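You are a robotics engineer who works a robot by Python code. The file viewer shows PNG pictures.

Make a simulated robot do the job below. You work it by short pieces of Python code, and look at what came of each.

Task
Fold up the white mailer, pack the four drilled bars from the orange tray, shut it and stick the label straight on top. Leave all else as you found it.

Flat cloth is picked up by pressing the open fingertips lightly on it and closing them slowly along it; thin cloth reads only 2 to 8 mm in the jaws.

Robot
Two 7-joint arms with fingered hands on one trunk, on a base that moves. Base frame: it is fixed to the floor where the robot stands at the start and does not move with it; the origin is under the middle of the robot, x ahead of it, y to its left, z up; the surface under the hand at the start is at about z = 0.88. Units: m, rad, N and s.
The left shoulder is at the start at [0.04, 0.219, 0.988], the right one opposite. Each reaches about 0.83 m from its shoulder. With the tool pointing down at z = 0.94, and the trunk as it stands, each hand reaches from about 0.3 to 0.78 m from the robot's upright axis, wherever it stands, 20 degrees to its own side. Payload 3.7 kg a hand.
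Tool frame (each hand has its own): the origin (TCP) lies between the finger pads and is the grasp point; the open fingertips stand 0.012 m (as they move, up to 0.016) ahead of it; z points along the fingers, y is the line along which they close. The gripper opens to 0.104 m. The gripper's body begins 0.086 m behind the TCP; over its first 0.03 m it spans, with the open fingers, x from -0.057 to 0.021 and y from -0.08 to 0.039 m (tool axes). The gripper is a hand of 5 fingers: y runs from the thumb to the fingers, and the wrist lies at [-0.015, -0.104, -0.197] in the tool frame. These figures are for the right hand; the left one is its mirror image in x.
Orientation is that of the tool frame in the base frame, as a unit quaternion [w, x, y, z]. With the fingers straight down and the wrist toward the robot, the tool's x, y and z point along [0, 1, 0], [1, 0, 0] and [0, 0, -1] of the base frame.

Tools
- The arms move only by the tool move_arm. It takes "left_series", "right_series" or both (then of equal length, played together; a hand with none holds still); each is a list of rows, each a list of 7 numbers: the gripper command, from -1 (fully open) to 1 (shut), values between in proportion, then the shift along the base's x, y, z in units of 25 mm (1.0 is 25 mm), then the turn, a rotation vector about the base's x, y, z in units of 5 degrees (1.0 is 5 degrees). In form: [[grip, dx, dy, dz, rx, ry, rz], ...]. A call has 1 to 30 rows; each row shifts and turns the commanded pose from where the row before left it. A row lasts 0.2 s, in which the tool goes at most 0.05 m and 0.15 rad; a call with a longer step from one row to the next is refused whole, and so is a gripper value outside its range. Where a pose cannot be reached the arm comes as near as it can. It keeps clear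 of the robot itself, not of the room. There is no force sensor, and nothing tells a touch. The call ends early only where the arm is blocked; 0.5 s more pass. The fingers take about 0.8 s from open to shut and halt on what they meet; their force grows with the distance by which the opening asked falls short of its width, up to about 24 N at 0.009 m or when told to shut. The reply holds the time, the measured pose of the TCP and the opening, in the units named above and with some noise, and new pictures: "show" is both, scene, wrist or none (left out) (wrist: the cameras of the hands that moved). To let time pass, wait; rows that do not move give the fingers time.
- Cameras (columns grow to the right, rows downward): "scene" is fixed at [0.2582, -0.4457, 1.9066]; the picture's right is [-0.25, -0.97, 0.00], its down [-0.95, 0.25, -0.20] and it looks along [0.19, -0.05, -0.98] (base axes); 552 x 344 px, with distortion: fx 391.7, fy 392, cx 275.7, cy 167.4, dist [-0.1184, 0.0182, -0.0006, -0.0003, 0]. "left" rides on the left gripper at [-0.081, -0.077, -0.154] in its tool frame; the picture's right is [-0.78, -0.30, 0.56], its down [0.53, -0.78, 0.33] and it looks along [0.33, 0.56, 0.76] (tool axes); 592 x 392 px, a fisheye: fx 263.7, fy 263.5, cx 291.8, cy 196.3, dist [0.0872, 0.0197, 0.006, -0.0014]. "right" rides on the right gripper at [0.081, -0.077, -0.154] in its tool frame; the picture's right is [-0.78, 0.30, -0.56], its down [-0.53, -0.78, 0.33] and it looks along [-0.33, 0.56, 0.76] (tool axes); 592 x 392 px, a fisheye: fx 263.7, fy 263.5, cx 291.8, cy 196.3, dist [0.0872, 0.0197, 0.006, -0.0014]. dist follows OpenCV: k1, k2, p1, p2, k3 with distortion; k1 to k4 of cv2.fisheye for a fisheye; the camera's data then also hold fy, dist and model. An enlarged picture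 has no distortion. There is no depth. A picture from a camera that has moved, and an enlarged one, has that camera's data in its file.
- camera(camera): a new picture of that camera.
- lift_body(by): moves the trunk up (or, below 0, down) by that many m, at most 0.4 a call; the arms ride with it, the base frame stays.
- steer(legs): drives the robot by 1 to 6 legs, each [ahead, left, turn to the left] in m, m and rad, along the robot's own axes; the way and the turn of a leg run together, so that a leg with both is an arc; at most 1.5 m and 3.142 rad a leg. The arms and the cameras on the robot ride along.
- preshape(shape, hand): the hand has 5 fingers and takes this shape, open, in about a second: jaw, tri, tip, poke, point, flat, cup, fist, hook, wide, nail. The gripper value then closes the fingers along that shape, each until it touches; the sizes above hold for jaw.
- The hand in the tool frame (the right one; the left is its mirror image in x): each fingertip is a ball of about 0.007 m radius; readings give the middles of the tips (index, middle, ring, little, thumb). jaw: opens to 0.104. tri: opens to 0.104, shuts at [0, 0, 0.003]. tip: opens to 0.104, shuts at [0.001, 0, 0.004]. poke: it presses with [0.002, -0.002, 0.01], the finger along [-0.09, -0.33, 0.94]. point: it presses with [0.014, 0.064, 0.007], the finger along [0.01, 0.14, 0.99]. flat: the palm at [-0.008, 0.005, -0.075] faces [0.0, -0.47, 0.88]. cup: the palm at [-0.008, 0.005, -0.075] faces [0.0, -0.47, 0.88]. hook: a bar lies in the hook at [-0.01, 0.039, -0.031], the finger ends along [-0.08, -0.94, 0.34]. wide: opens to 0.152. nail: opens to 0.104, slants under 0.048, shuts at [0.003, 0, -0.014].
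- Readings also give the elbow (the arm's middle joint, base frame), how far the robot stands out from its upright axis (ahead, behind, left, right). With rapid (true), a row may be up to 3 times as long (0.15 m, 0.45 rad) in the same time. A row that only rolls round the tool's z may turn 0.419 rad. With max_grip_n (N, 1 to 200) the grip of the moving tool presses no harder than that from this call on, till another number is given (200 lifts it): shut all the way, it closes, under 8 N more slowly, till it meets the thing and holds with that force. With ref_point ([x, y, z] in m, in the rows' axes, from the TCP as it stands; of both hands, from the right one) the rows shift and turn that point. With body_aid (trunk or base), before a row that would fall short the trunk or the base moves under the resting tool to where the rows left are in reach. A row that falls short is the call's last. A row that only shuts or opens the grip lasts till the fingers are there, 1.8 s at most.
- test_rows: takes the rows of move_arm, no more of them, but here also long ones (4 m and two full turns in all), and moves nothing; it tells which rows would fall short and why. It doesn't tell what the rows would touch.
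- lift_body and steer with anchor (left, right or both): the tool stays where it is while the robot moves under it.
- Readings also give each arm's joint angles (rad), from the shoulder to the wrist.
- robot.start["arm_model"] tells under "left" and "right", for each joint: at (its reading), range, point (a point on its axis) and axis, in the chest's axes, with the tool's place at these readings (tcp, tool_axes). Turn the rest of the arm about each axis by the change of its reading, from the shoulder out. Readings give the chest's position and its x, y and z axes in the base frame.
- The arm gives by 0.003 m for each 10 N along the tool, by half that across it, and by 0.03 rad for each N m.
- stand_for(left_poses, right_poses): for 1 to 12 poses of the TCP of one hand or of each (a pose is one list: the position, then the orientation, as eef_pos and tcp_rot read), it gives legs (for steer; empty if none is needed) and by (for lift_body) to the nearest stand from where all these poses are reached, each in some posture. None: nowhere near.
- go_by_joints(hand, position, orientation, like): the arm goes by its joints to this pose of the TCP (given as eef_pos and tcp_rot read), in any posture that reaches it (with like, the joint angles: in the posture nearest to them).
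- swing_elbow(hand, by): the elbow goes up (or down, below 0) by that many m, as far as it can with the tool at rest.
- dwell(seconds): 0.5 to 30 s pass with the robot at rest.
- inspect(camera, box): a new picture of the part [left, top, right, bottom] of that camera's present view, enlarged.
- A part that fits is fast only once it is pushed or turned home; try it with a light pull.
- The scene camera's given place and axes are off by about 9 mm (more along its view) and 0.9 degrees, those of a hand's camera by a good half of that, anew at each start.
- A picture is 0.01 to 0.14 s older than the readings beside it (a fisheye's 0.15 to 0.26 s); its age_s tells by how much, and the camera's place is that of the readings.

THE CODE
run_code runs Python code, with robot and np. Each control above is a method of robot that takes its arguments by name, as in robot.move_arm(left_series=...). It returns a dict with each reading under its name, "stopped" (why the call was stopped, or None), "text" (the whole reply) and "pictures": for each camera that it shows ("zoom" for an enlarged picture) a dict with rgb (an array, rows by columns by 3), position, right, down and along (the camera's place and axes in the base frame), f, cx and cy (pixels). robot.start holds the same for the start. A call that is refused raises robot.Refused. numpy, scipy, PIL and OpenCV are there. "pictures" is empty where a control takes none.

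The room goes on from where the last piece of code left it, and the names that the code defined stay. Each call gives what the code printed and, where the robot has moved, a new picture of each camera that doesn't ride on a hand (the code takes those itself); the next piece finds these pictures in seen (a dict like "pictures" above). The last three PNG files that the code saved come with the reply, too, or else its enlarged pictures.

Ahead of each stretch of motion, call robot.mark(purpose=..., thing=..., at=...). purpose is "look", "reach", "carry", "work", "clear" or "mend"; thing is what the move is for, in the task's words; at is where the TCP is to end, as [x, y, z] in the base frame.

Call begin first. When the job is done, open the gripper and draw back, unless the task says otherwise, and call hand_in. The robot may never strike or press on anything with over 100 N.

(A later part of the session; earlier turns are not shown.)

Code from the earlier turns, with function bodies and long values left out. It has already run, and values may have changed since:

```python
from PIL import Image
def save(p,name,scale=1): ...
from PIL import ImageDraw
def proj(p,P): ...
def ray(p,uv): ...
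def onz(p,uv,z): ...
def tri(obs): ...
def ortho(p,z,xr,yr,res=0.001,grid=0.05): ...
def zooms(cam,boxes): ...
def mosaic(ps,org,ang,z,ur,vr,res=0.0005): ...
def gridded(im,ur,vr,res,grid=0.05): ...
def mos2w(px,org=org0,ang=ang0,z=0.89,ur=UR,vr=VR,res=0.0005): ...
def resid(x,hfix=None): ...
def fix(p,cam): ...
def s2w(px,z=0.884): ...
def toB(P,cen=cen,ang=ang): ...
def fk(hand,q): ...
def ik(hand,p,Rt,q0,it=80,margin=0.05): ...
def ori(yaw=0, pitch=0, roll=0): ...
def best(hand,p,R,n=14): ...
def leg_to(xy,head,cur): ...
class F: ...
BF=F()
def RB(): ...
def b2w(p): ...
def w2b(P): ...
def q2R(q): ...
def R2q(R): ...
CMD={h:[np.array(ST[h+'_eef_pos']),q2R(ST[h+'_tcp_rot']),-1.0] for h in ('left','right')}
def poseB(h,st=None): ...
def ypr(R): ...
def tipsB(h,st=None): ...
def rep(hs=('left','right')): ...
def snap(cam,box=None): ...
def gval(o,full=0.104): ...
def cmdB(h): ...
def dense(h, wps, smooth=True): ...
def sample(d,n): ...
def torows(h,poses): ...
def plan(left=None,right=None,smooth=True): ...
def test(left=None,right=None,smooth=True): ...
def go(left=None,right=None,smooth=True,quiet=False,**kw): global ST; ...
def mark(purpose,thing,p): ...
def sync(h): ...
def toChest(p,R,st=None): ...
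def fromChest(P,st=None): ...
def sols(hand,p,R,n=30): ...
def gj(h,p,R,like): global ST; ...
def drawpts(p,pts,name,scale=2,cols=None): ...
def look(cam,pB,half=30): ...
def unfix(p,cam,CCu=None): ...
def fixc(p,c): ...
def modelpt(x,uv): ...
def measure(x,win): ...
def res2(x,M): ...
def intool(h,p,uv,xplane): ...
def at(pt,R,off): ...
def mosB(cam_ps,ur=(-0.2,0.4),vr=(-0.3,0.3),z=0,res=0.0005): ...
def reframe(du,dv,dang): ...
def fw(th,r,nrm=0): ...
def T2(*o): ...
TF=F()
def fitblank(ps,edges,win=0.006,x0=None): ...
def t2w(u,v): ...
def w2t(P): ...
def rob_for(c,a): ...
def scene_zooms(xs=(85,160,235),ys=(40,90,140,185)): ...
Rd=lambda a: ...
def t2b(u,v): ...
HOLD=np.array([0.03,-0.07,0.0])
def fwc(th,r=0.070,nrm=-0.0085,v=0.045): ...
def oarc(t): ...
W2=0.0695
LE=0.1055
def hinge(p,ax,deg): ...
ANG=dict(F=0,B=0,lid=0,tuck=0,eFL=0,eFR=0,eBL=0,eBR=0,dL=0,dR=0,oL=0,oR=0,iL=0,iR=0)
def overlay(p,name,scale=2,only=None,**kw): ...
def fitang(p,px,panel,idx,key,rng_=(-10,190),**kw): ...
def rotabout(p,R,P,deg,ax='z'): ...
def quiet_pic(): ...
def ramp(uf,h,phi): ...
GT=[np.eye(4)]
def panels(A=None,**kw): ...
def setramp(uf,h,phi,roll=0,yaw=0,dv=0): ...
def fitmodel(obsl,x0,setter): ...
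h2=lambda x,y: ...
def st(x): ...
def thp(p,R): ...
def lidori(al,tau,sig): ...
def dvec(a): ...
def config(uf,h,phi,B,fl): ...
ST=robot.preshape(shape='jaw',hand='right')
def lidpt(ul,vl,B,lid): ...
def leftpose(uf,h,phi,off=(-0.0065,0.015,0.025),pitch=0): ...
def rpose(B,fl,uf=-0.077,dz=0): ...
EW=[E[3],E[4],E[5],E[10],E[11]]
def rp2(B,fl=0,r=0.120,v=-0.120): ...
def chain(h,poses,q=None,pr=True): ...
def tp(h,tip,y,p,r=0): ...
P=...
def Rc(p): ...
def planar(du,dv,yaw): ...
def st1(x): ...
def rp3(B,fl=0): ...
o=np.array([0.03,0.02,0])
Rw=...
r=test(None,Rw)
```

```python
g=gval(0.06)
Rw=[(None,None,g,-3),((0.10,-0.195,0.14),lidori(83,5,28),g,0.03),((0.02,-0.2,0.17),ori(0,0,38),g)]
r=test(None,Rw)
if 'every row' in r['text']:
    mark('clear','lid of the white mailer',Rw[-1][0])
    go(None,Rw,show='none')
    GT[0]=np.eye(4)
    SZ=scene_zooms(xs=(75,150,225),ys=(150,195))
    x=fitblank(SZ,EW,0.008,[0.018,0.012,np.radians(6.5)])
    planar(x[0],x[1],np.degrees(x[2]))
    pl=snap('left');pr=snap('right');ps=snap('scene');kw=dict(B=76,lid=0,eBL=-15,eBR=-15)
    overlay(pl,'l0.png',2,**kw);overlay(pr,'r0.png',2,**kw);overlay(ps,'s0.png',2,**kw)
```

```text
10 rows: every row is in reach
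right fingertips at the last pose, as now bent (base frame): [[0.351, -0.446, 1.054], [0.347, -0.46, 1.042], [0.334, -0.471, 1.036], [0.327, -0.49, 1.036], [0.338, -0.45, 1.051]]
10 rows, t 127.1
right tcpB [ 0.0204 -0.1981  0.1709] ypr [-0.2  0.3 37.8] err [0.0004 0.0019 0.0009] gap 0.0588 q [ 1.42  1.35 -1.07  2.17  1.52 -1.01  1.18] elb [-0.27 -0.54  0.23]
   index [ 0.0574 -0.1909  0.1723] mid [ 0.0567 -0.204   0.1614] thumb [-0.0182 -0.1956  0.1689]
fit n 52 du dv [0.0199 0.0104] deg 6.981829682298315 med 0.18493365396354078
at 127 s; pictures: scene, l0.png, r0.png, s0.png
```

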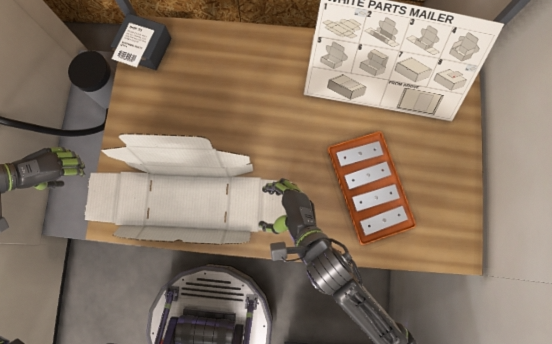

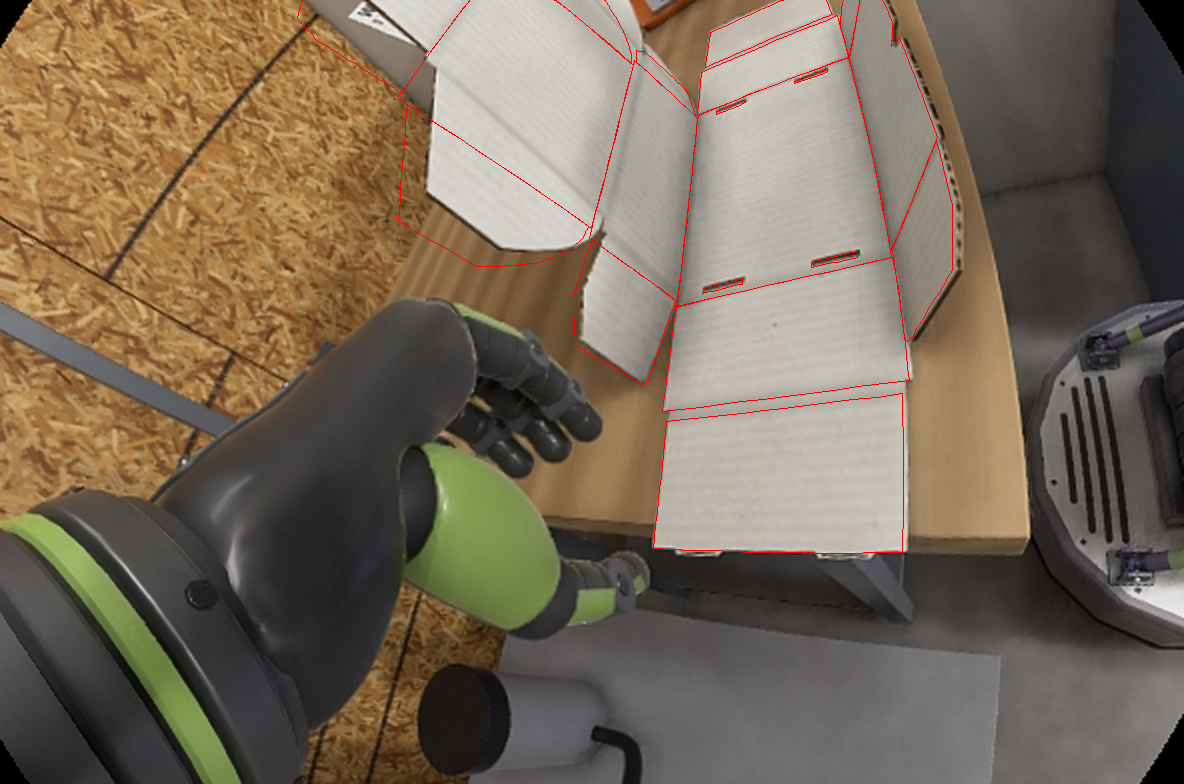

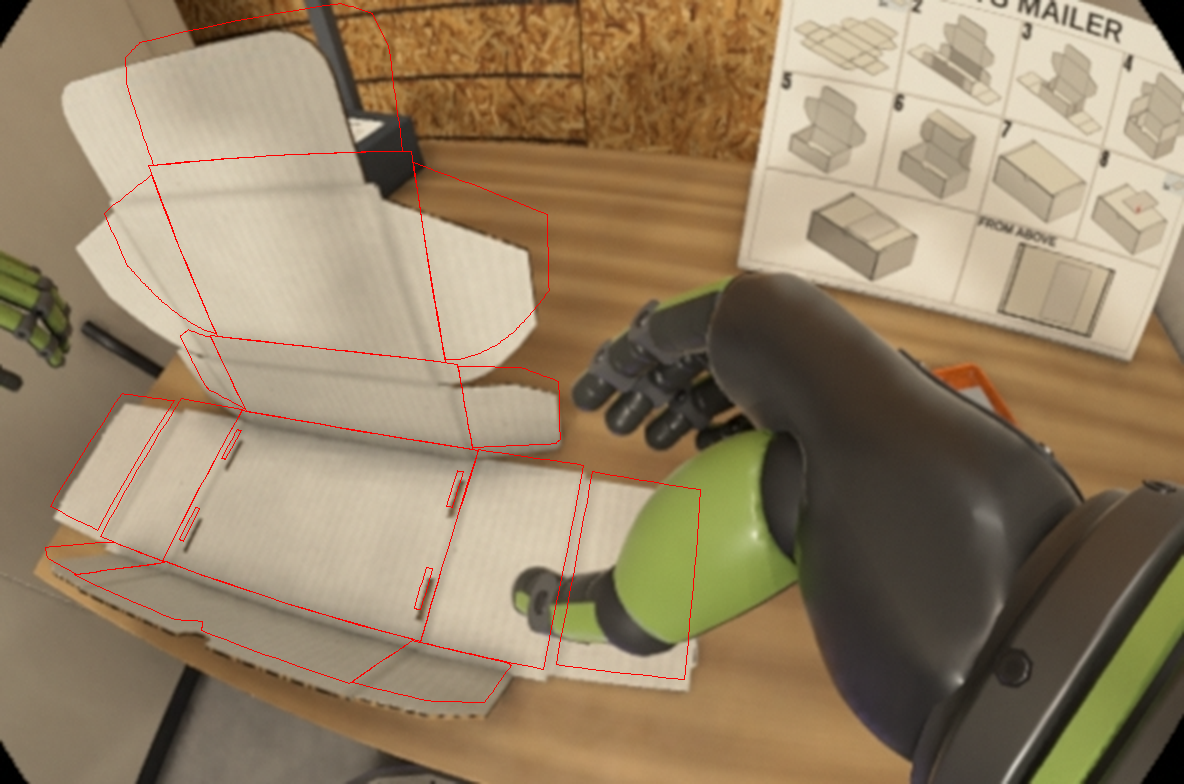

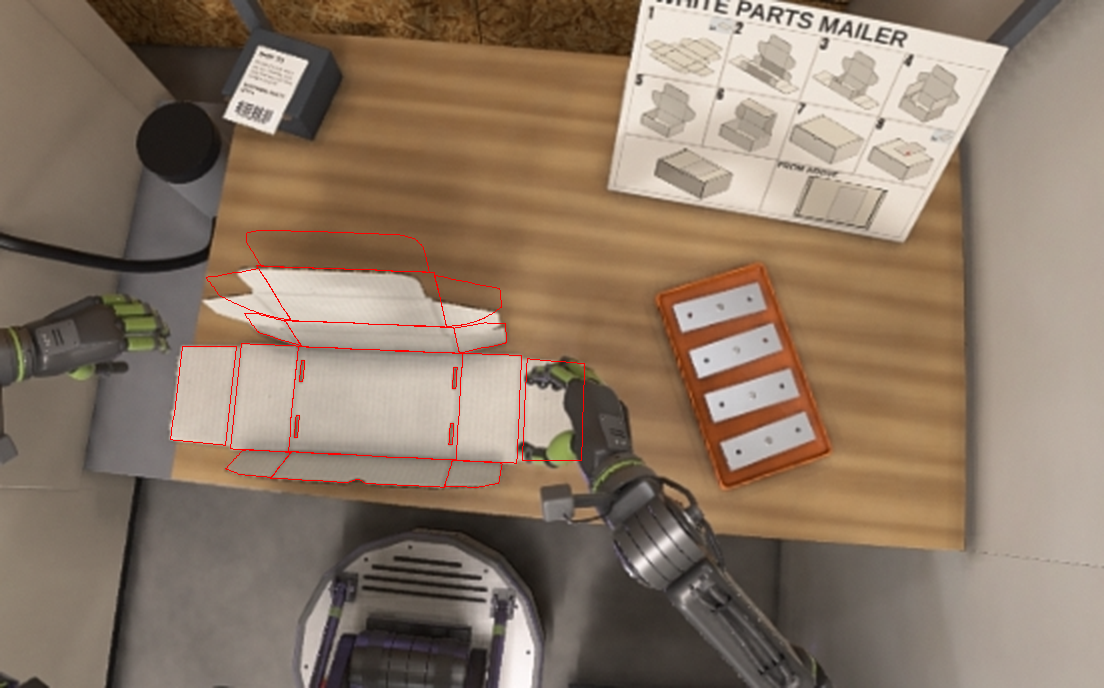

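```python
reframe(x[0],x[1],np.degrees(x[2]));GT[0]=np.eye(4)
pl=snap('left');pr=snap('right');ps=snap('scene')
ob=[(pl,h2(961,270),'eFL',3,1),(pl,h2(916,340),'eFL',2,1),(pl,h2(581,338),'eBL',3,1),(pl,h2(642,378),'eBL',2,1),(pl,h2(501,247),'dL',6,1),(pl,h2(428,189),'dL',7,1),(pl,h2(435,66),'dL',8,1),(pl,h2(603,216),'B',2,1),(ps,h2(203,301),'dL',7,1)]
def st2(x): return dict(F=x[0],B=x[1],lid=x[2],eBL=x[3])
s=fitmodel(ob,[63,83,0,-15],st2);print(s.x.round(1),s.fun.round(1))
ANG.update({k:round(v,1) for k,v in st2(s.x).items()});ANG['eBR']=ANG['eBL']
overlay(pl,'l0.png',2);overlay(pr,'r0.png',2);overlay(ps,'s0.png',2)
print(w2t(BF.c),np.degrees(BF.a-TF.a),w2b(ST['chest position']))
rep()
```

```text
[ 59.1  86.8  -2.8 -16. ] [ 0.1  0.8 -3.3  0.9  1.4  0.1 -1.7  1.9  0.9  0.9 -0.5  1.5  1.3  0.2  1.9  6.3 -0.8  0.2]
[-0.0584  0.0212  0.    ] 2.8971980283011574 [-0.4565  0.0188  0.2281]
left tcpB [0.0309 0.2744 0.1004] ypr [-61.3   8.1   0.1] err [ 0.0008 -0.0008  0.0004] gap 0.0439 q [ 1.75  1.27 -1.62  1.76  2.08 -1.02 -0.64] elb [-0.28  0.53  0.25]
   index [0.039  0.2451 0.1006] mid [0.055  0.2538 0.1005] thumb [0.015  0.301  0.0927]
right tcpB [-0.0248 -0.207   0.1709] ypr [-7.2  0.3 37.8] err [0.0006 0.0018 0.0009] gap 0.0588 q [ 1.42  1.35 -1.07  2.17  1.52 -1.01  1.18] elb [-0.36 -0.51  0.23]
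   index [ 0.0127 -0.2044  0.1723] mid [ 0.0105 -0.2173  0.1614] thumb [-0.0628 -0.1998  0.1689]
at 127 s; pictures: l0.png, r0.png, s0.png
```

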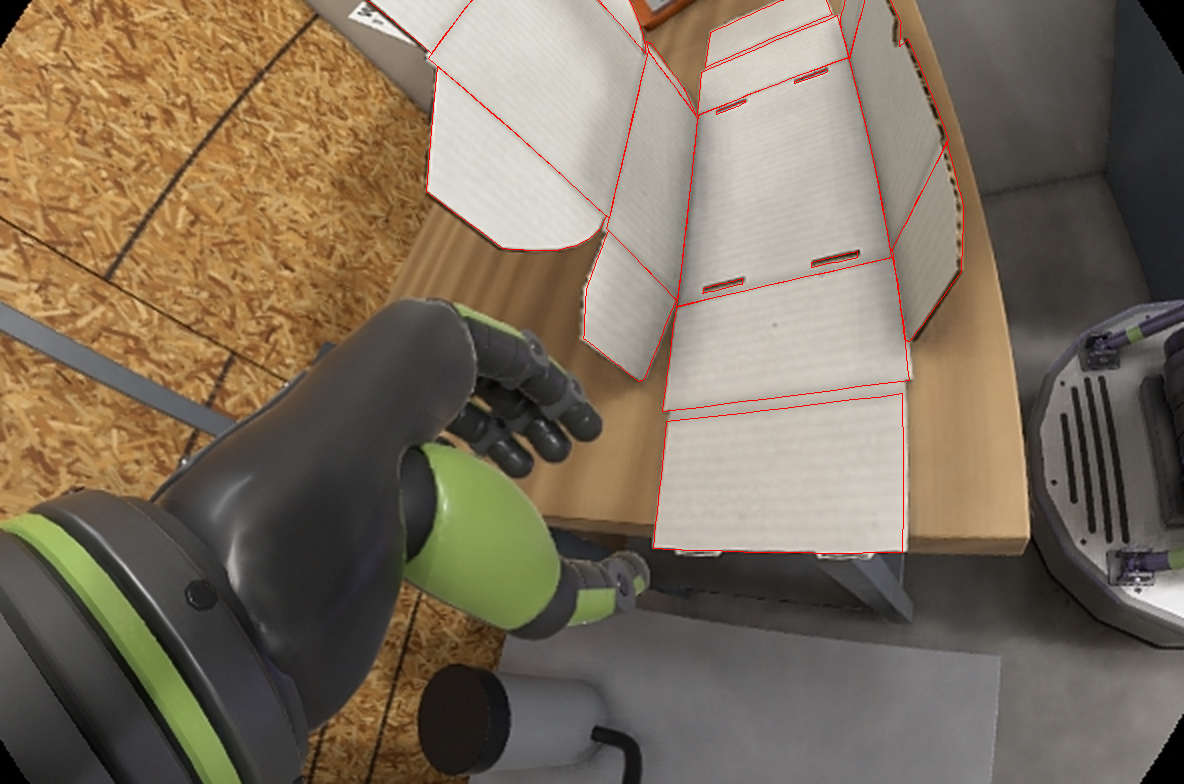

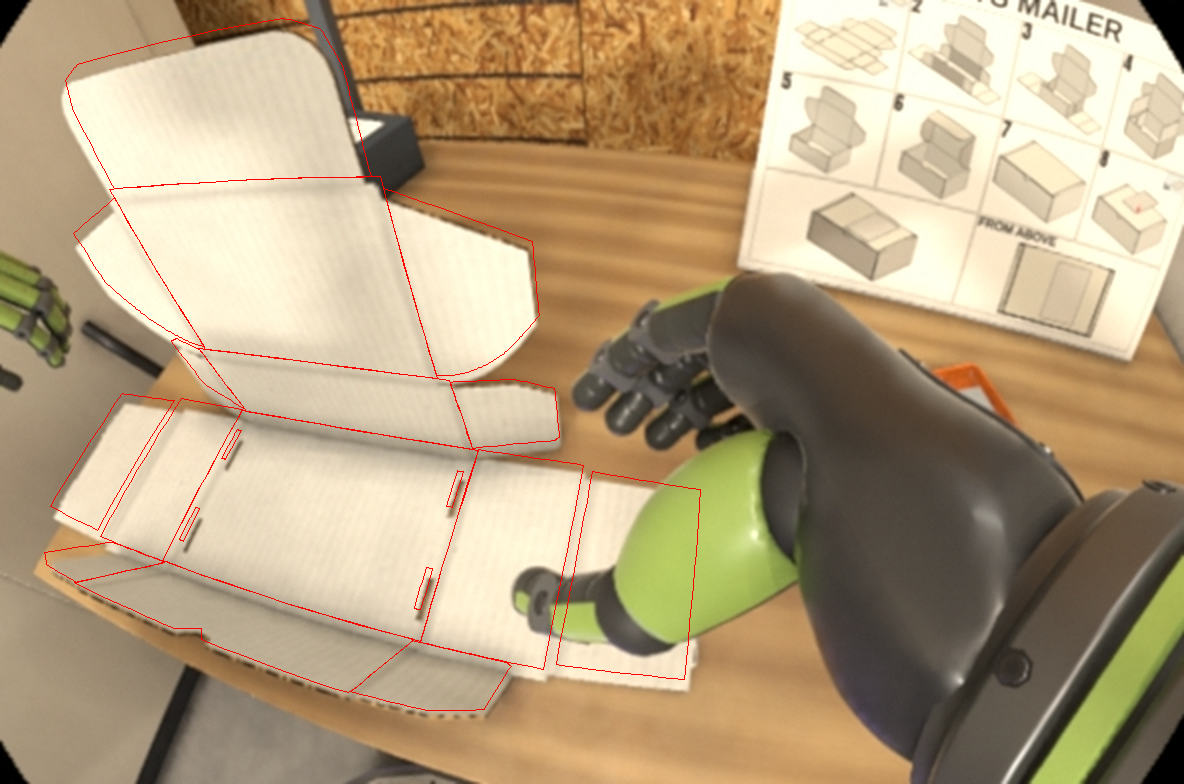

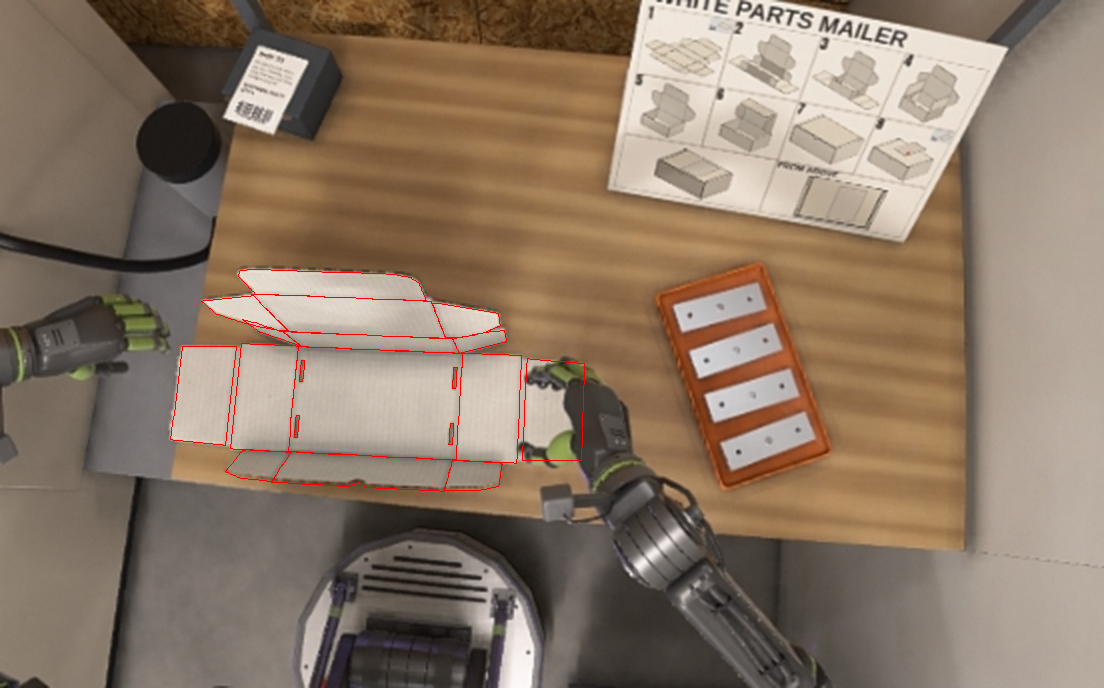

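```python
mark('reach','left ears of the white mailer',(0.05,0.22,0.03))
ST=robot.preshape(shape='point',hand='left');CMD['left'][2]=-1.0
print(ST['clock'],ST['left_fingertips'],ST['left_finger_gap']);rep(('left',))
p,R=poseB('left')
z1=look('scene',p+R@np.array([0.01,0,-0.06]),30);z2=snap('right',[0,90,110,230]);z3=snap('left')
def grid_tool(pic,h,name,scale=2,pts=None):
    p,R=poseB(h);im=Image.fromarray(np.asarray(pic['rgb']).astype(np.uint8));im=im.resize((int(im.width*scale),int(im.height*scale)),Image.LANCZOS);d=ImageDraw.Draw(im)
    for k,t in enumerate(pts if pts is not None else ST[h+'_fingertips']):
        uv=(proj(pic,b2w(p+R@np.array(t)))[0]+.5)*scale-.5;d.ellipse([uv[0]-3,uv[1]-3,uv[0]+3,uv[1]+3],outline=(255,0,0));d.text((uv[0]+4,uv[1]),str(k),fill=(255,255,0))
    im.save(name)
grid_tool(z1,'left','a.png');grid_tool(z2,'left','b.png');grid_tool(z3,'left','c.png')
```

```text
128.7 [[-0.0145, 0.0626, -0.0003], [0.01, -0.0075, -0.0526], [0.0248, -0.0107, -0.058], [0.0383, -0.0114, -0.061], [-0.0169, 0.0329, -0.0268]] 0.0
left tcpB [0.0314 0.2743 0.1002] ypr [-61.3   8.1   0.1] err [ 0.0013 -0.001   0.0002] gap 0.0 q [ 1.75  1.27 -1.62  1.76  2.08 -1.02 -0.64] elb [-0.28  0.53  0.25]
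   index [0.0484 0.213  0.1093] mid [0.033  0.292  0.1512] thumb [0.0304 0.2409 0.1313]
at 129 s; pictures: scene, a.png, b.png, c.png
```

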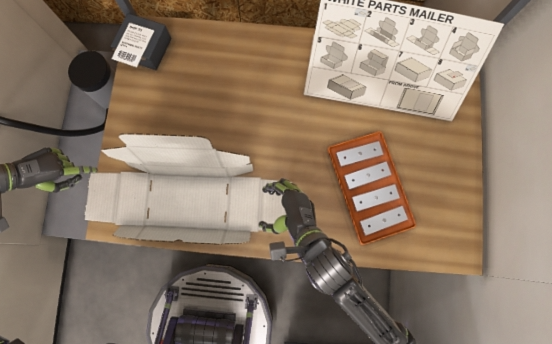

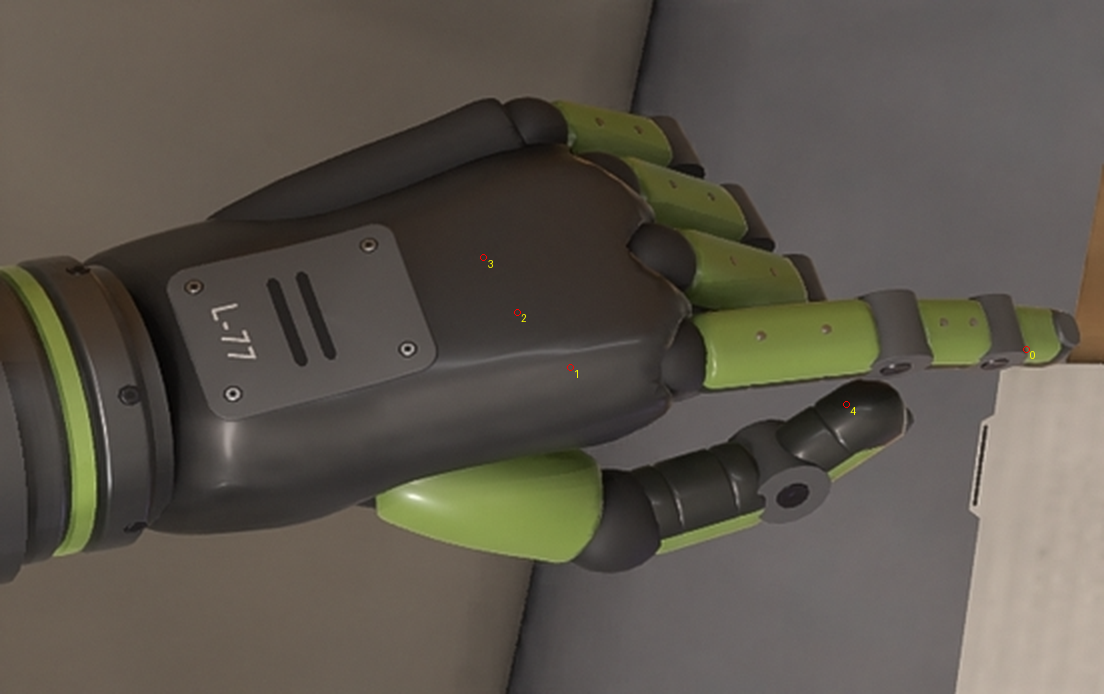

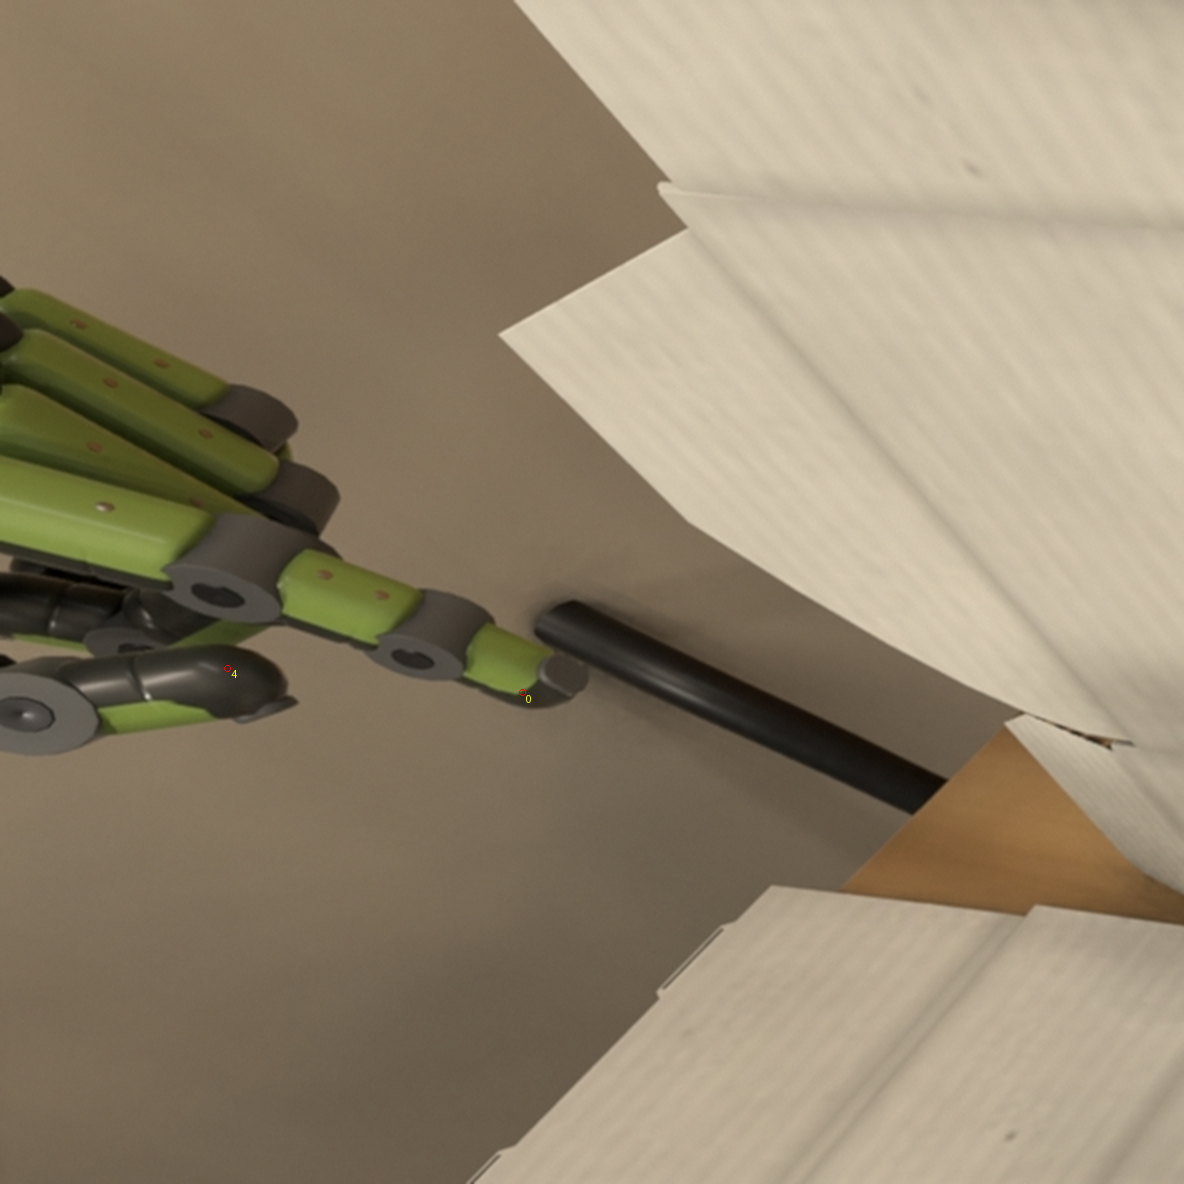

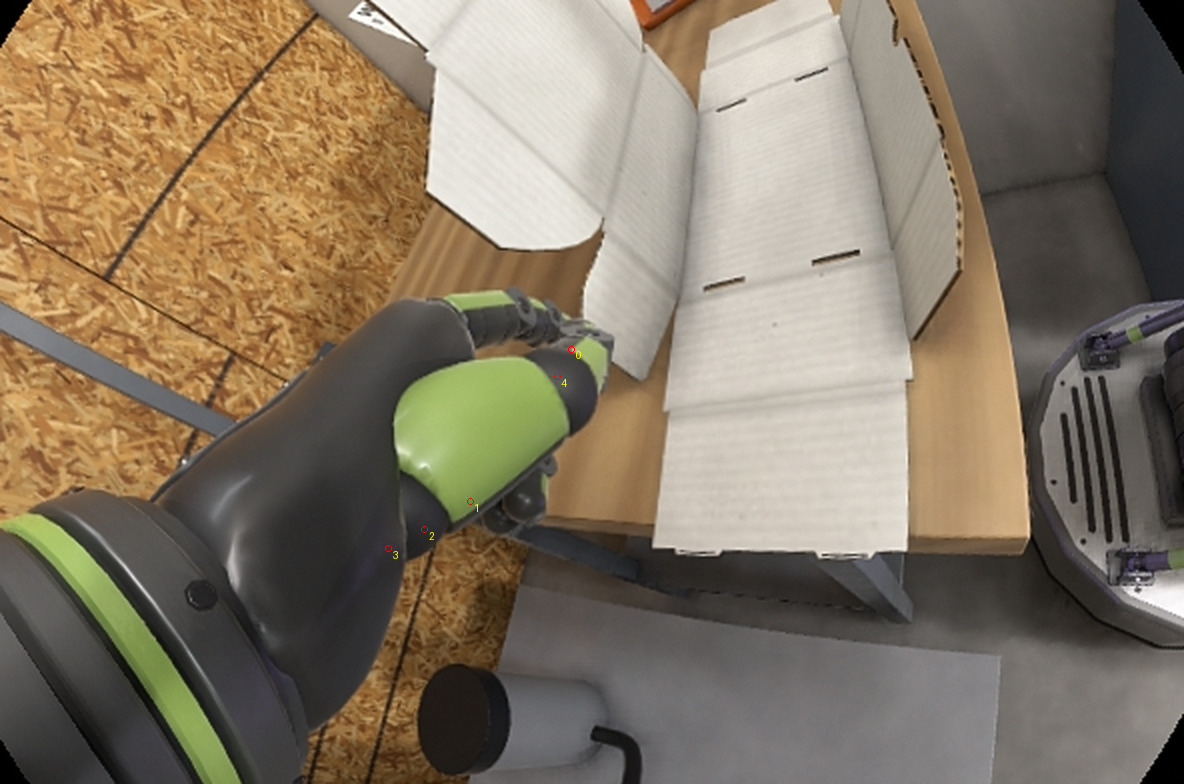

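```python
p,R=poseB('left')
def tl(P): return R.T@(w2b(P)-p)
pairs={'tip':((1055,338),(545,682)),'DIP':((995,362),(412,659)),'PIP':((893,366),(216,596)),'thIP':((792,495),(28,714)),'thtip':((868,412),(245,680)),'ringPIP':((748,215),(300,500)),'litPIP':((682,145),(258,420))}
for k,(a,b) in pairs.items():
    r1=ray(z1,h2(*a))[0];r2=ray(z2,h2(*b))[0]
    A=np.c_[r1,-r2];t=np.linalg.lstsq(A,z2['position']-z1['position'],rcond=None)[0]
    P1=z1['position']+t[0]*r1;P2=z2['position']+t[1]*r2
    print(k,tl(P1),tl(P2))
# points on known x-planes from the scene view
def onx(a,x):
    r1=ray(z1,h2(*a))[0];o=tl(z1['position']);d=tl(z1['position']+r1)-o
    return o,d
for k,a in dict(iMCP=(685,355),mMCP=(660,258),rMCP=(610,185),lMCP=(535,125),thMCP=(615,520),thCMC=(420,500),flange=(90,400)).items():
    o,d=onx(a,0)
    print(k,[ (o+d*(z-o[2])/d[2]).round(3) for z in (-0.05,-0.075,-0.1,-0.14)])
```

```text
tip [-0.016   0.0706 -0.0018] [-0.0163  0.0703 -0.0018]
DIP [-0.0211  0.064  -0.0184] [-0.0216  0.0635 -0.0185]
PIP [-0.0203  0.0545 -0.0419] [-0.0212  0.0537 -0.042 ]
thIP [-0.0347  0.0206 -0.0389] [-0.0354  0.02   -0.039 ]
thtip [-0.0202  0.0359 -0.025 ] [-0.0202  0.0358 -0.025 ]
ringPIP [ 0.0311  0.0319 -0.0336] [ 0.0326  0.0336 -0.0333]
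litPIP [ 0.0477  0.0304 -0.045 ] [ 0.0489  0.0317 -0.0449]
iMCP [array([ 0.001,  0.016, -0.05 ]), array([-0.01 ,  0.031, -0.075]), array([-0.021,  0.046, -0.1  ]), array([-0.039,  0.07 , -0.14 ])]
mMCP [array([ 0.024,  0.019, -0.05 ]), array([ 0.012,  0.034, -0.075]), array([ 0.   ,  0.049, -0.1  ]), array([-0.019,  0.073, -0.14 ])]
rMCP [array([ 0.045,  0.015, -0.05 ]), array([ 0.032,  0.03 , -0.075]), array([ 0.02 ,  0.045, -0.1  ]), array([-0.   ,  0.069, -0.14 ])]
lMCP [array([ 0.066,  0.004, -0.05 ]), array([ 0.053,  0.019, -0.075]), array([ 0.04 ,  0.034, -0.1  ]), array([ 0.018,  0.059, -0.14 ])]
thMCP [array([-0.025, -0.012, -0.05 ]), array([-0.036,  0.004, -0.075]), array([-0.046,  0.02 , -0.1  ]), array([-0.063,  0.045, -0.14 ])]
thCMC [array([ 0.   , -0.052, -0.05 ]), array([-0.011, -0.035, -0.075]), array([-0.022, -0.018, -0.1  ]), array([-0.04,  0.01, -0.14])]
flange [array([ 0.058, -0.115, -0.05 ]), array([ 0.045, -0.096, -0.075]), array([ 0.032, -0.077, -0.1  ]), array([ 0.011, -0.047, -0.14 ])]
at 129 s; pictures: none, as the robot has not moved
```

```python
def _seg(name,pts,rs,n=4):
    out=[]
    for i in range(len(pts)-1):
        for t in np.linspace(0,1,n+1)[(0 if i==0 else 1):]:
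            out.append((name,np.array(pts[i])*(1-t)+np.array(pts[i+1])*t,rs[i]*(1-t)+rs[i+1]*t))
    return out
MCPs=[(0.012,0.027,-0.079),(-0.009,0.029,-0.077),(-0.029,0.025,-0.078),(-0.047,0.016,-0.082)]
def handmodel(h,shape='jaw',w=0.0):
    S=[]
    for m,fx in zip(MCPs,(0.002,-0.01,-0.02,-0.03)): S+=_seg('palm',[m,((m[0]+fx)/2,-0.015,-0.105),(fx,-0.05,-0.128)],[0.012,0.016,0.022])
    S+=_seg('wrist',[(-0.015,-0.062,-0.14),(-0.015,-0.085,-0.17),(-0.015,-0.104,-0.197)],[0.034,0.036,0.05],2)
    S+=[('cam',np.array((0.081,-0.077,-0.154)),0.028),('cam',np.array((0.05,-0.085,-0.165)),0.012)]
    if shape=='point':
        S+=_seg('index',[MCPs[0],(0.014,0.047,-0.042),(0.0145,0.057,-0.018),(0.0145,0.0626,0)],[0.01,0.009,0.008,0.007])
        for m,pp,t in zip(MCPs[1:],[(-0.011,0.027,-0.03),(-0.029,0.025,-0.034),(-0.045,0.022,-0.045)],[(-0.01,-0.0075,-0.0526),(-0.025,-0.011,-0.058),(-0.038,-0.011,-0.061)]):
            S+=_seg('fist',[m,pp,(t[0],-0.002,pp[2]-0.004),t],[0.01,0.009,0.008,0.007])
        S+=_seg('thumb',[(0.004,-0.038,-0.095),(0.019,-0.018,-0.055),(0.019,0.013,-0.04),(0.017,0.033,-0.027)],[0.017,0.011,0.009,0.008])
    else:
        a=w/2
        for k,(m,t) in enumerate(zip(MCPs,[(0.006,0.007+a,0.004),(-0.011,0.007+a,0.004),(-0.027,0.008+a,0),(-0.043,0.009+a*0.95,-0.014)])):
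            m=np.array(m);t=np.array(t);S+=_seg(['index','middle','ring','little'][k],[m,m+0.5*(t-m)+[0,0.009,0],m+0.78*(t-m)+[0,0.007,0],t],[0.01,0.009,0.008,0.007])
        b=np.array((0,-0.036,-0.095));t=np.array((0,-0.008-a,0.003))
        S+=_seg('thumb',[b,b+0.42*(t-b)+[0,-0.011,0],b+0.75*(t-b)+[0,-0.008,0],t],[0.017,0.012,0.009,0.007])
    N=[s_[0] for s_ in S];C=np.array([s_[1] for s_ in S]);r=np.array([s_[2] for s_ in S])
    if h=='left': C=C*[-1,1,1]
    return N,C,r
from matplotlib.path import Path as _P
def polydist(X,poly):
    n=np.cross(poly[1]-poly[0],poly[-1]-poly[0]);n/=np.linalg.norm(n);e1=(poly[1]-poly[0]);e1/=np.linalg.norm(e1);e2=np.cross(n,e1)
    L=(X-poly[0])@np.array([e1,e2,n]).T;Q=(poly-poly[0])@np.array([e1,e2]).T
    ins=_P(np.r_[Q,Q[:1]]).contains_points(L[:,:2]);d=np.full(len(X),9.)
    for a,b in zip(Q,np.roll(Q,-1,0)):
        t=np.clip((L[:,:2]-a)@(b-a)/((b-a)@(b-a)),0,1);d=np.minimum(d,np.linalg.norm(L[:,:2]-a-t[:,None]*(b-a),axis=1))
    d[ins]=0
    return np.hypot(d,L[:,2])
def clear(h,p,R,shape='jaw',w=0,other=None,thr=0.008,skip=(),**kw):
    N,C,r=handmodel(h,shape,w);X=p+C@R.T;out={}
    for n,poly in panels(**kw).items():
        if n[0]=='s' or n in skip: continue
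        d=polydist(X,poly)-r-0.00075
        for i in np.where(d<thr)[0]:
            k=(N[i],n)
            if k not in out or d[i]<out[k][0]: out[k]=(d[i],X[i,2])
    d=X[:,2]-r+0.002;i=d.argmin()
    if d[i]<thr: out[(N[i],'table')]=(d[i],X[i,2])
    s_=' '.join('%s/%s:%.0f(z%.0f)'%(k[0],k[1],v[0]*1e3,v[1]*1e3) for k,v in out.items())
    if other is not None:
        N2,C2,r2=handmodel(other[0],other[3],other[4]);X2=other[1]+C2@other[2].T
        D=np.linalg.norm(X[:,None]-X2[None],axis=2)-r[:,None]-r2[None];i,j=np.unravel_index(D.argmin(),D.shape)
        s_+=' | other %s-%s %.0f'%(N[i],N2[j],D.min()*1e3)
    return s_
PT={'left':np.array([-0.0145,0.0626,0.0]),'right':np.array([0.0145,0.0626,0.0])}
HOLD=(np.array([-0.071,-0.02,0.028]),ori(0,-3,20))
print(clear('right',*HOLD,'jaw',0,F=88))
oth=('right',*HOLD,'jaw',0)
def earpt(which,s_,e,r,z,wall=90):
    # fingertip centre pushing the ear's outer face; which=+1 back, -1 front; s_=+1 left
    a=np.radians(e);d=np.array([-which*np.sin(a),s_*np.cos(a)]);n=np.array([which*np.cos(a),s_*np.sin(a)])
    xy=np.array([which*(W2+0.00075+z/np.tan(np.radians(wall))),s_*LE])+r*d+0.0078*n
    return np.array([*xy,z])
seq=[(-16,.048,.02,-78,10),(20,.048,.02,-72,8),(55,.048,.018,-62,6),(90,.048,.016,-50,4),(120,.048,.014,-40,2),(145,.048,.012,-30,0),(172,.048,.012,-25,0)]
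P=[]
for e,r_,z,y,pt in seq:
    t=earpt(1,1,e,r_,z,87);pp,RR=tp('left',t,y,pt);P.append((pp,RR))
    print(e,t.round(3),clear('left',pp,RR,'point',other=oth,F=88,eBL=e))
chain('left',P);chain('right',[HOLD])
```

```text
Traceback (most recent call last):
  File "code89", line 27, in <module>
    from matplotlib.path import Path as _P
ModuleNotFoundError: No module named 'matplotlib'
at 129 s; pictures: none, as the robot has not moved
```

```python
def polydist(X,poly):
    n=np.cross(poly[1]-poly[0],poly[-1]-poly[0]);n/=np.linalg.norm(n);e1=(poly[1]-poly[0]);e1/=np.linalg.norm(e1);e2=np.cross(n,e1)
    L=(X-poly[0])@np.array([e1,e2,n]).T;Q=(poly-poly[0])@np.array([e1,e2]).T
    ins=np.zeros(len(X),bool);d=np.full(len(X),9.)
    for a,b in zip(Q,np.roll(Q,-1,0)):
        t=np.clip((L[:,:2]-a)@(b-a)/((b-a)@(b-a)),0,1);d=np.minimum(d,np.linalg.norm(L[:,:2]-a-t[:,None]*(b-a),axis=1))
        if abs(b[1]-a[1])>1e-12: ins^=((a[1]>L[:,1])!=(b[1]>L[:,1]))&(L[:,0]<(b[0]-a[0])*(L[:,1]-a[1])/(b[1]-a[1])+a[0])
    d[ins]=0
    return np.hypot(d,L[:,2])
def clear(h,p,R,shape='jaw',w=0,other=None,thr=0.008,skip=(),**kw):
    N,C,r=handmodel(h,shape,w);X=p+C@R.T;out={}
    for n,poly in panels(**kw).items():
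        if n[0]=='s' or n in skip: continue
        d=polydist(X,poly)-r-0.00075
        for i in np.where(d<thr)[0]:
            k=(N[i],n)
            if k not in out or d[i]<out[k][0]: out[k]=(d[i],X[i,2])
    d=X[:,2]-r+0.002;i=d.argmin()
    if d[i]<thr: out[(N[i],'table')]=(d[i],X[i,2])
    s_=' '.join('%s/%s:%.0f(z%.0f)'%(k[0],k[1],v[0]*1e3,v[1]*1e3) for k,v in out.items())
    if other is not None:
        N2,C2,r2=handmodel(other[0],other[3],other[4]);X2=other[1]+C2@other[2].T
        D=np.linalg.norm(X[:,None]-X2[None],axis=2)-r[:,None]-r2[None];i,j=np.unravel_index(D.argmin(),D.shape)
        s_+=' | other %s-%s %.0f'%(N[i],N2[j],D.min()*1e3)
    return s_
PT={'left':np.array([-0.0145,0.0626,0.0]),'right':np.array([0.0145,0.0626,0.0])}
HOLD=(np.array([-0.071,-0.02,0.028]),ori(0,-3,20))
print(clear('right',*HOLD,'jaw',0,F=88))
oth=('right',*HOLD,'jaw',0)
def earpt(which,s_,e,r,z,wall=90):
    # fingertip centre pushing the ear's outer face; which=+1 back, -1 front; s_=+1 left
    a=np.radians(e);d=np.array([-which*np.sin(a),s_*np.cos(a)]);n=np.array([which*np.cos(a),s_*np.sin(a)])
    xy=np.array([which*(W2+0.00075+z/np.tan(np.radians(wall))),s_*LE])+r*d+0.0078*n
    return np.array([*xy,z])
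seq=[(-16,.048,.02,-78,10),(20,.048,.02,-72,8),(55,.048,.018,-62,6),(90,.048,.016,-50,4),(120,.048,.014,-40,2),(145,.048,.012,-30,0),(172,.048,.012,-25,0)]
P=[]
for e,r_,z,y,pt in seq:
    t=earpt(1,1,e,r_,z,87);pp,RR=tp('left',t,y,pt);P.append((pp,RR))
    print(e,t.round(3),clear('left',pp,RR,'point',other=oth,F=88,eBL=e))
chain('left',P);chain('right',[HOLD])
```

```text
palm/F:8(z95) index/F:-2(z26) middle/F:-2(z20) ring/F:-1(z18) little/F:1(z26) thumb/F:1(z26)
-16 [0.092 0.149 0.02 ] index/eBL:-9(z48) thumb/eBL:8(z41) | other index-index 207
20 [0.062 0.153 0.02 ] index/eBL:-2(z54) | other index-index 192
55 [0.036 0.139 0.018] index/eBL:0(z18) | other index-index 167
90 [0.023 0.113 0.016] index/eBL:0(z16) | other cam-cam 133
120 [0.026 0.088 0.014] index/base:6(z14) index/eBL:-0(z14) | other cam-cam 79
145 [0.037 0.071 0.012] index/base:4(z12) index/eBL:-1(z12) index/table:7(z12) | other cam-cam 36
172 [0.056 0.059 0.012] index/base:4(z12) index/B:6(z12) index/eBL:-1(z12) index/table:7(z12) | other cam-cam 23
[0.093 0.213 0.009] [ 1.52  0.93 -1.63  1.36  2.29 -1.   -1.13] e 0.0001 m 0.58 wr [0.08 0.35 0.19] elb [-0.19  0.47  0.22] cam [-0.01  0.3   0.15]
[0.057 0.217 0.011] [ 1.58  1.06 -1.7   1.62  2.16 -0.87 -0.9 ] e 0.0002 m 0.70 wr [0.03 0.35 0.19] elb [-0.22  0.5   0.23] cam [-0.05  0.28  0.15]
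[0.02  0.201 0.011] [ 1.69  1.14 -1.83  1.89  1.87 -0.71 -0.44] e 0.0000 m 0.62 wr [-0.03  0.32  0.2 ] elb [-0.24  0.51  0.24] cam [-0.1   0.24  0.16]
[-0.006  0.17   0.012] [ 1.79  1.11 -1.93  2.1   1.41 -0.68  0.24] e 0.0000 m 0.41 wr [-0.07  0.27  0.2 ] elb [-0.24  0.51  0.26] cam [-0.12  0.19  0.16]
[-0.013  0.14   0.012] [ 1.8   1.   -1.92  2.18  1.14 -0.81  0.73] e 0.0000 m 0.33 wr [-0.09  0.22  0.21] elb [-0.21  0.48  0.26] cam [-0.13  0.13  0.16]
[-0.01   0.115  0.012] [ 1.78  0.86 -1.89  2.18  1.03 -0.97  1.05] e 0.0000 m 0.33 wr [-0.09  0.18  0.21] elb [-0.18  0.45  0.27] cam [-0.12  0.08  0.17]
[0.006 0.099 0.012] [ 1.77  0.77 -1.87  2.12  1.01 -1.03  1.17] e 0.0000 m 0.39 wr [-0.08  0.16  0.21] elb [-0.16  0.43  0.27] cam [-0.1   0.06  0.17]
[-0.071 -0.02   0.028] [ 1.34  0.67 -1.39  2.32  0.85 -1.41  1.7 ] e 0.0000 m 0.19 wr [-0.16 -0.1   0.21] elb [-0.18 -0.39  0.17] cam [-0.14  0.    0.2 ]
at 129 s; pictures: none, as the robot has not moved
```

```python
g=gval(0.06)
def fwp(F,r,v): return np.array([-W2-0.00075,v,0])+r*dvec(180-F)
pin=fwp(59,0.033,-0.03)
Rw=[((-0.075,-0.10,0.145),ori(-2,5,30),g),((-0.093,-0.045,0.09),ori(0,10,25),g,0.025),(pin,ori(0,12,25),gval(0.045),0.02),(None,None,1,-1),(None,None,1,-2)]
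for w in Rw[:3]: print(clear('right',w[0],w[1],'jaw',0.06))
r=test(None,Rw)
if 'every row' in r['text']:
    mark('reach','front wall of the white mailer',pin)
    go(None,Rw,show='none')
    pl=snap('left');pr=snap('right');ps=snap('scene')
    overlay(pl,'l0.png',2);overlay(pr,'r0.png',2);overlay(ps,'s0.png',2)
```

```text
13 rows: right hand would fall short: row 5, 6, 7, 8 (row 5: joint 4 at its end (1 is at the shoulder); short by 0.015 m and 0.017 rad; the last pose is in reach with the trunk moved by 0.05 m; with body_aid the robot looks for a place from which the rows are in reach)
right fingertips at the last pose, as now bent (base frame): [[0.372, -0.27, 0.917], [0.367, -0.285, 0.91], [0.363, -0.3, 0.907], [0.357, -0.318, 0.912], [0.301, -0.248, 0.901]]
at 129 s; pictures: scene
```

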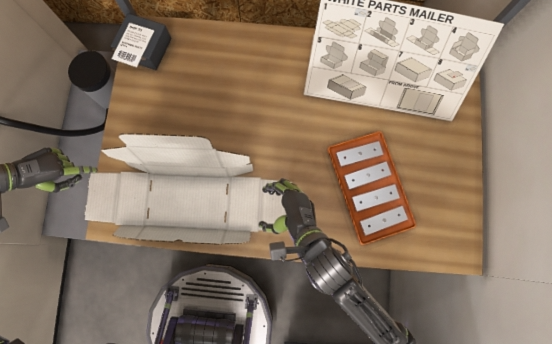

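```python
pin=fwp(59,0.033,-0.03)
Rw=[((-0.055,-0.10,0.145),ori(-2,-4,25),g),((-0.09,-0.04,0.09),ori(0,-2,16),g,0.025),(pin,ori(0,3,18),gval(0.048),0.02),(None,None,1,-1),(None,None,1,-2)]
for w,o in zip(Rw[:3],(0.06,0.06,0.048)): print(clear('right',w[0],w[1],'jaw',o))
chain('right',[(w[0],w[1]) for w in Rw[:3]])
r=test(None,Rw)
if 'every row' in r['text']:
    mark('reach','front wall of the white mailer',pin)
    go(None,Rw,show='none')
    pl=snap('left');pr=snap('right');ps=snap('scene')
    overlay(pl,'l0.png',2);overlay(pr,'r0.png',2);overlay(ps,'s0.png',2)
```

```text
[-0.055 -0.1    0.145] [ 1.53  0.96 -1.14  2.27  1.34 -1.35  1.44] e 0.0000 m 0.24 wr [-0.15 -0.2   0.32] elb [-0.24 -0.46  0.23] cam [-0.12 -0.09  0.32]
[-0.09 -0.04  0.09] [ 1.53  0.68 -1.32  2.39  1.09 -1.54  1.71] e 0.0000 m 0.12 wr [-0.19 -0.11  0.28] elb [-0.18 -0.4   0.22] cam [-0.16 -0.01  0.26]
[-0.087 -0.03   0.028] [ 1.37  0.67 -1.48  2.45  0.71 -1.5   1.82] e 0.0000 m 0.07 wr [-0.2  -0.1   0.21] elb [-0.18 -0.4   0.18] cam [-0.17  0.    0.2 ]
13 rows: every row is in reach
right fingertips at the last pose, as now bent (base frame): [[0.372, -0.267, 0.911], [0.368, -0.283, 0.906], [0.364, -0.299, 0.905], [0.36, -0.316, 0.912], [0.299, -0.25, 0.906]]
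13 rows, t 133.4
right tcpB [-0.0868 -0.0286  0.0296] ypr [ 0.3  3.2 18.1] err [0.0004 0.0014 0.0013] gap 0.0025 q [ 1.44  0.67 -1.54  2.45  0.73 -1.47  1.86] elb [-0.18 -0.39  0.19]
   index [-0.0825 -0.0209  0.0281] mid [-0.0811 -0.038   0.0235] thumb [-0.0954 -0.0288  0.0286]
at 133 s; pictures: scene, l0.png, r0.png, s0.png
```

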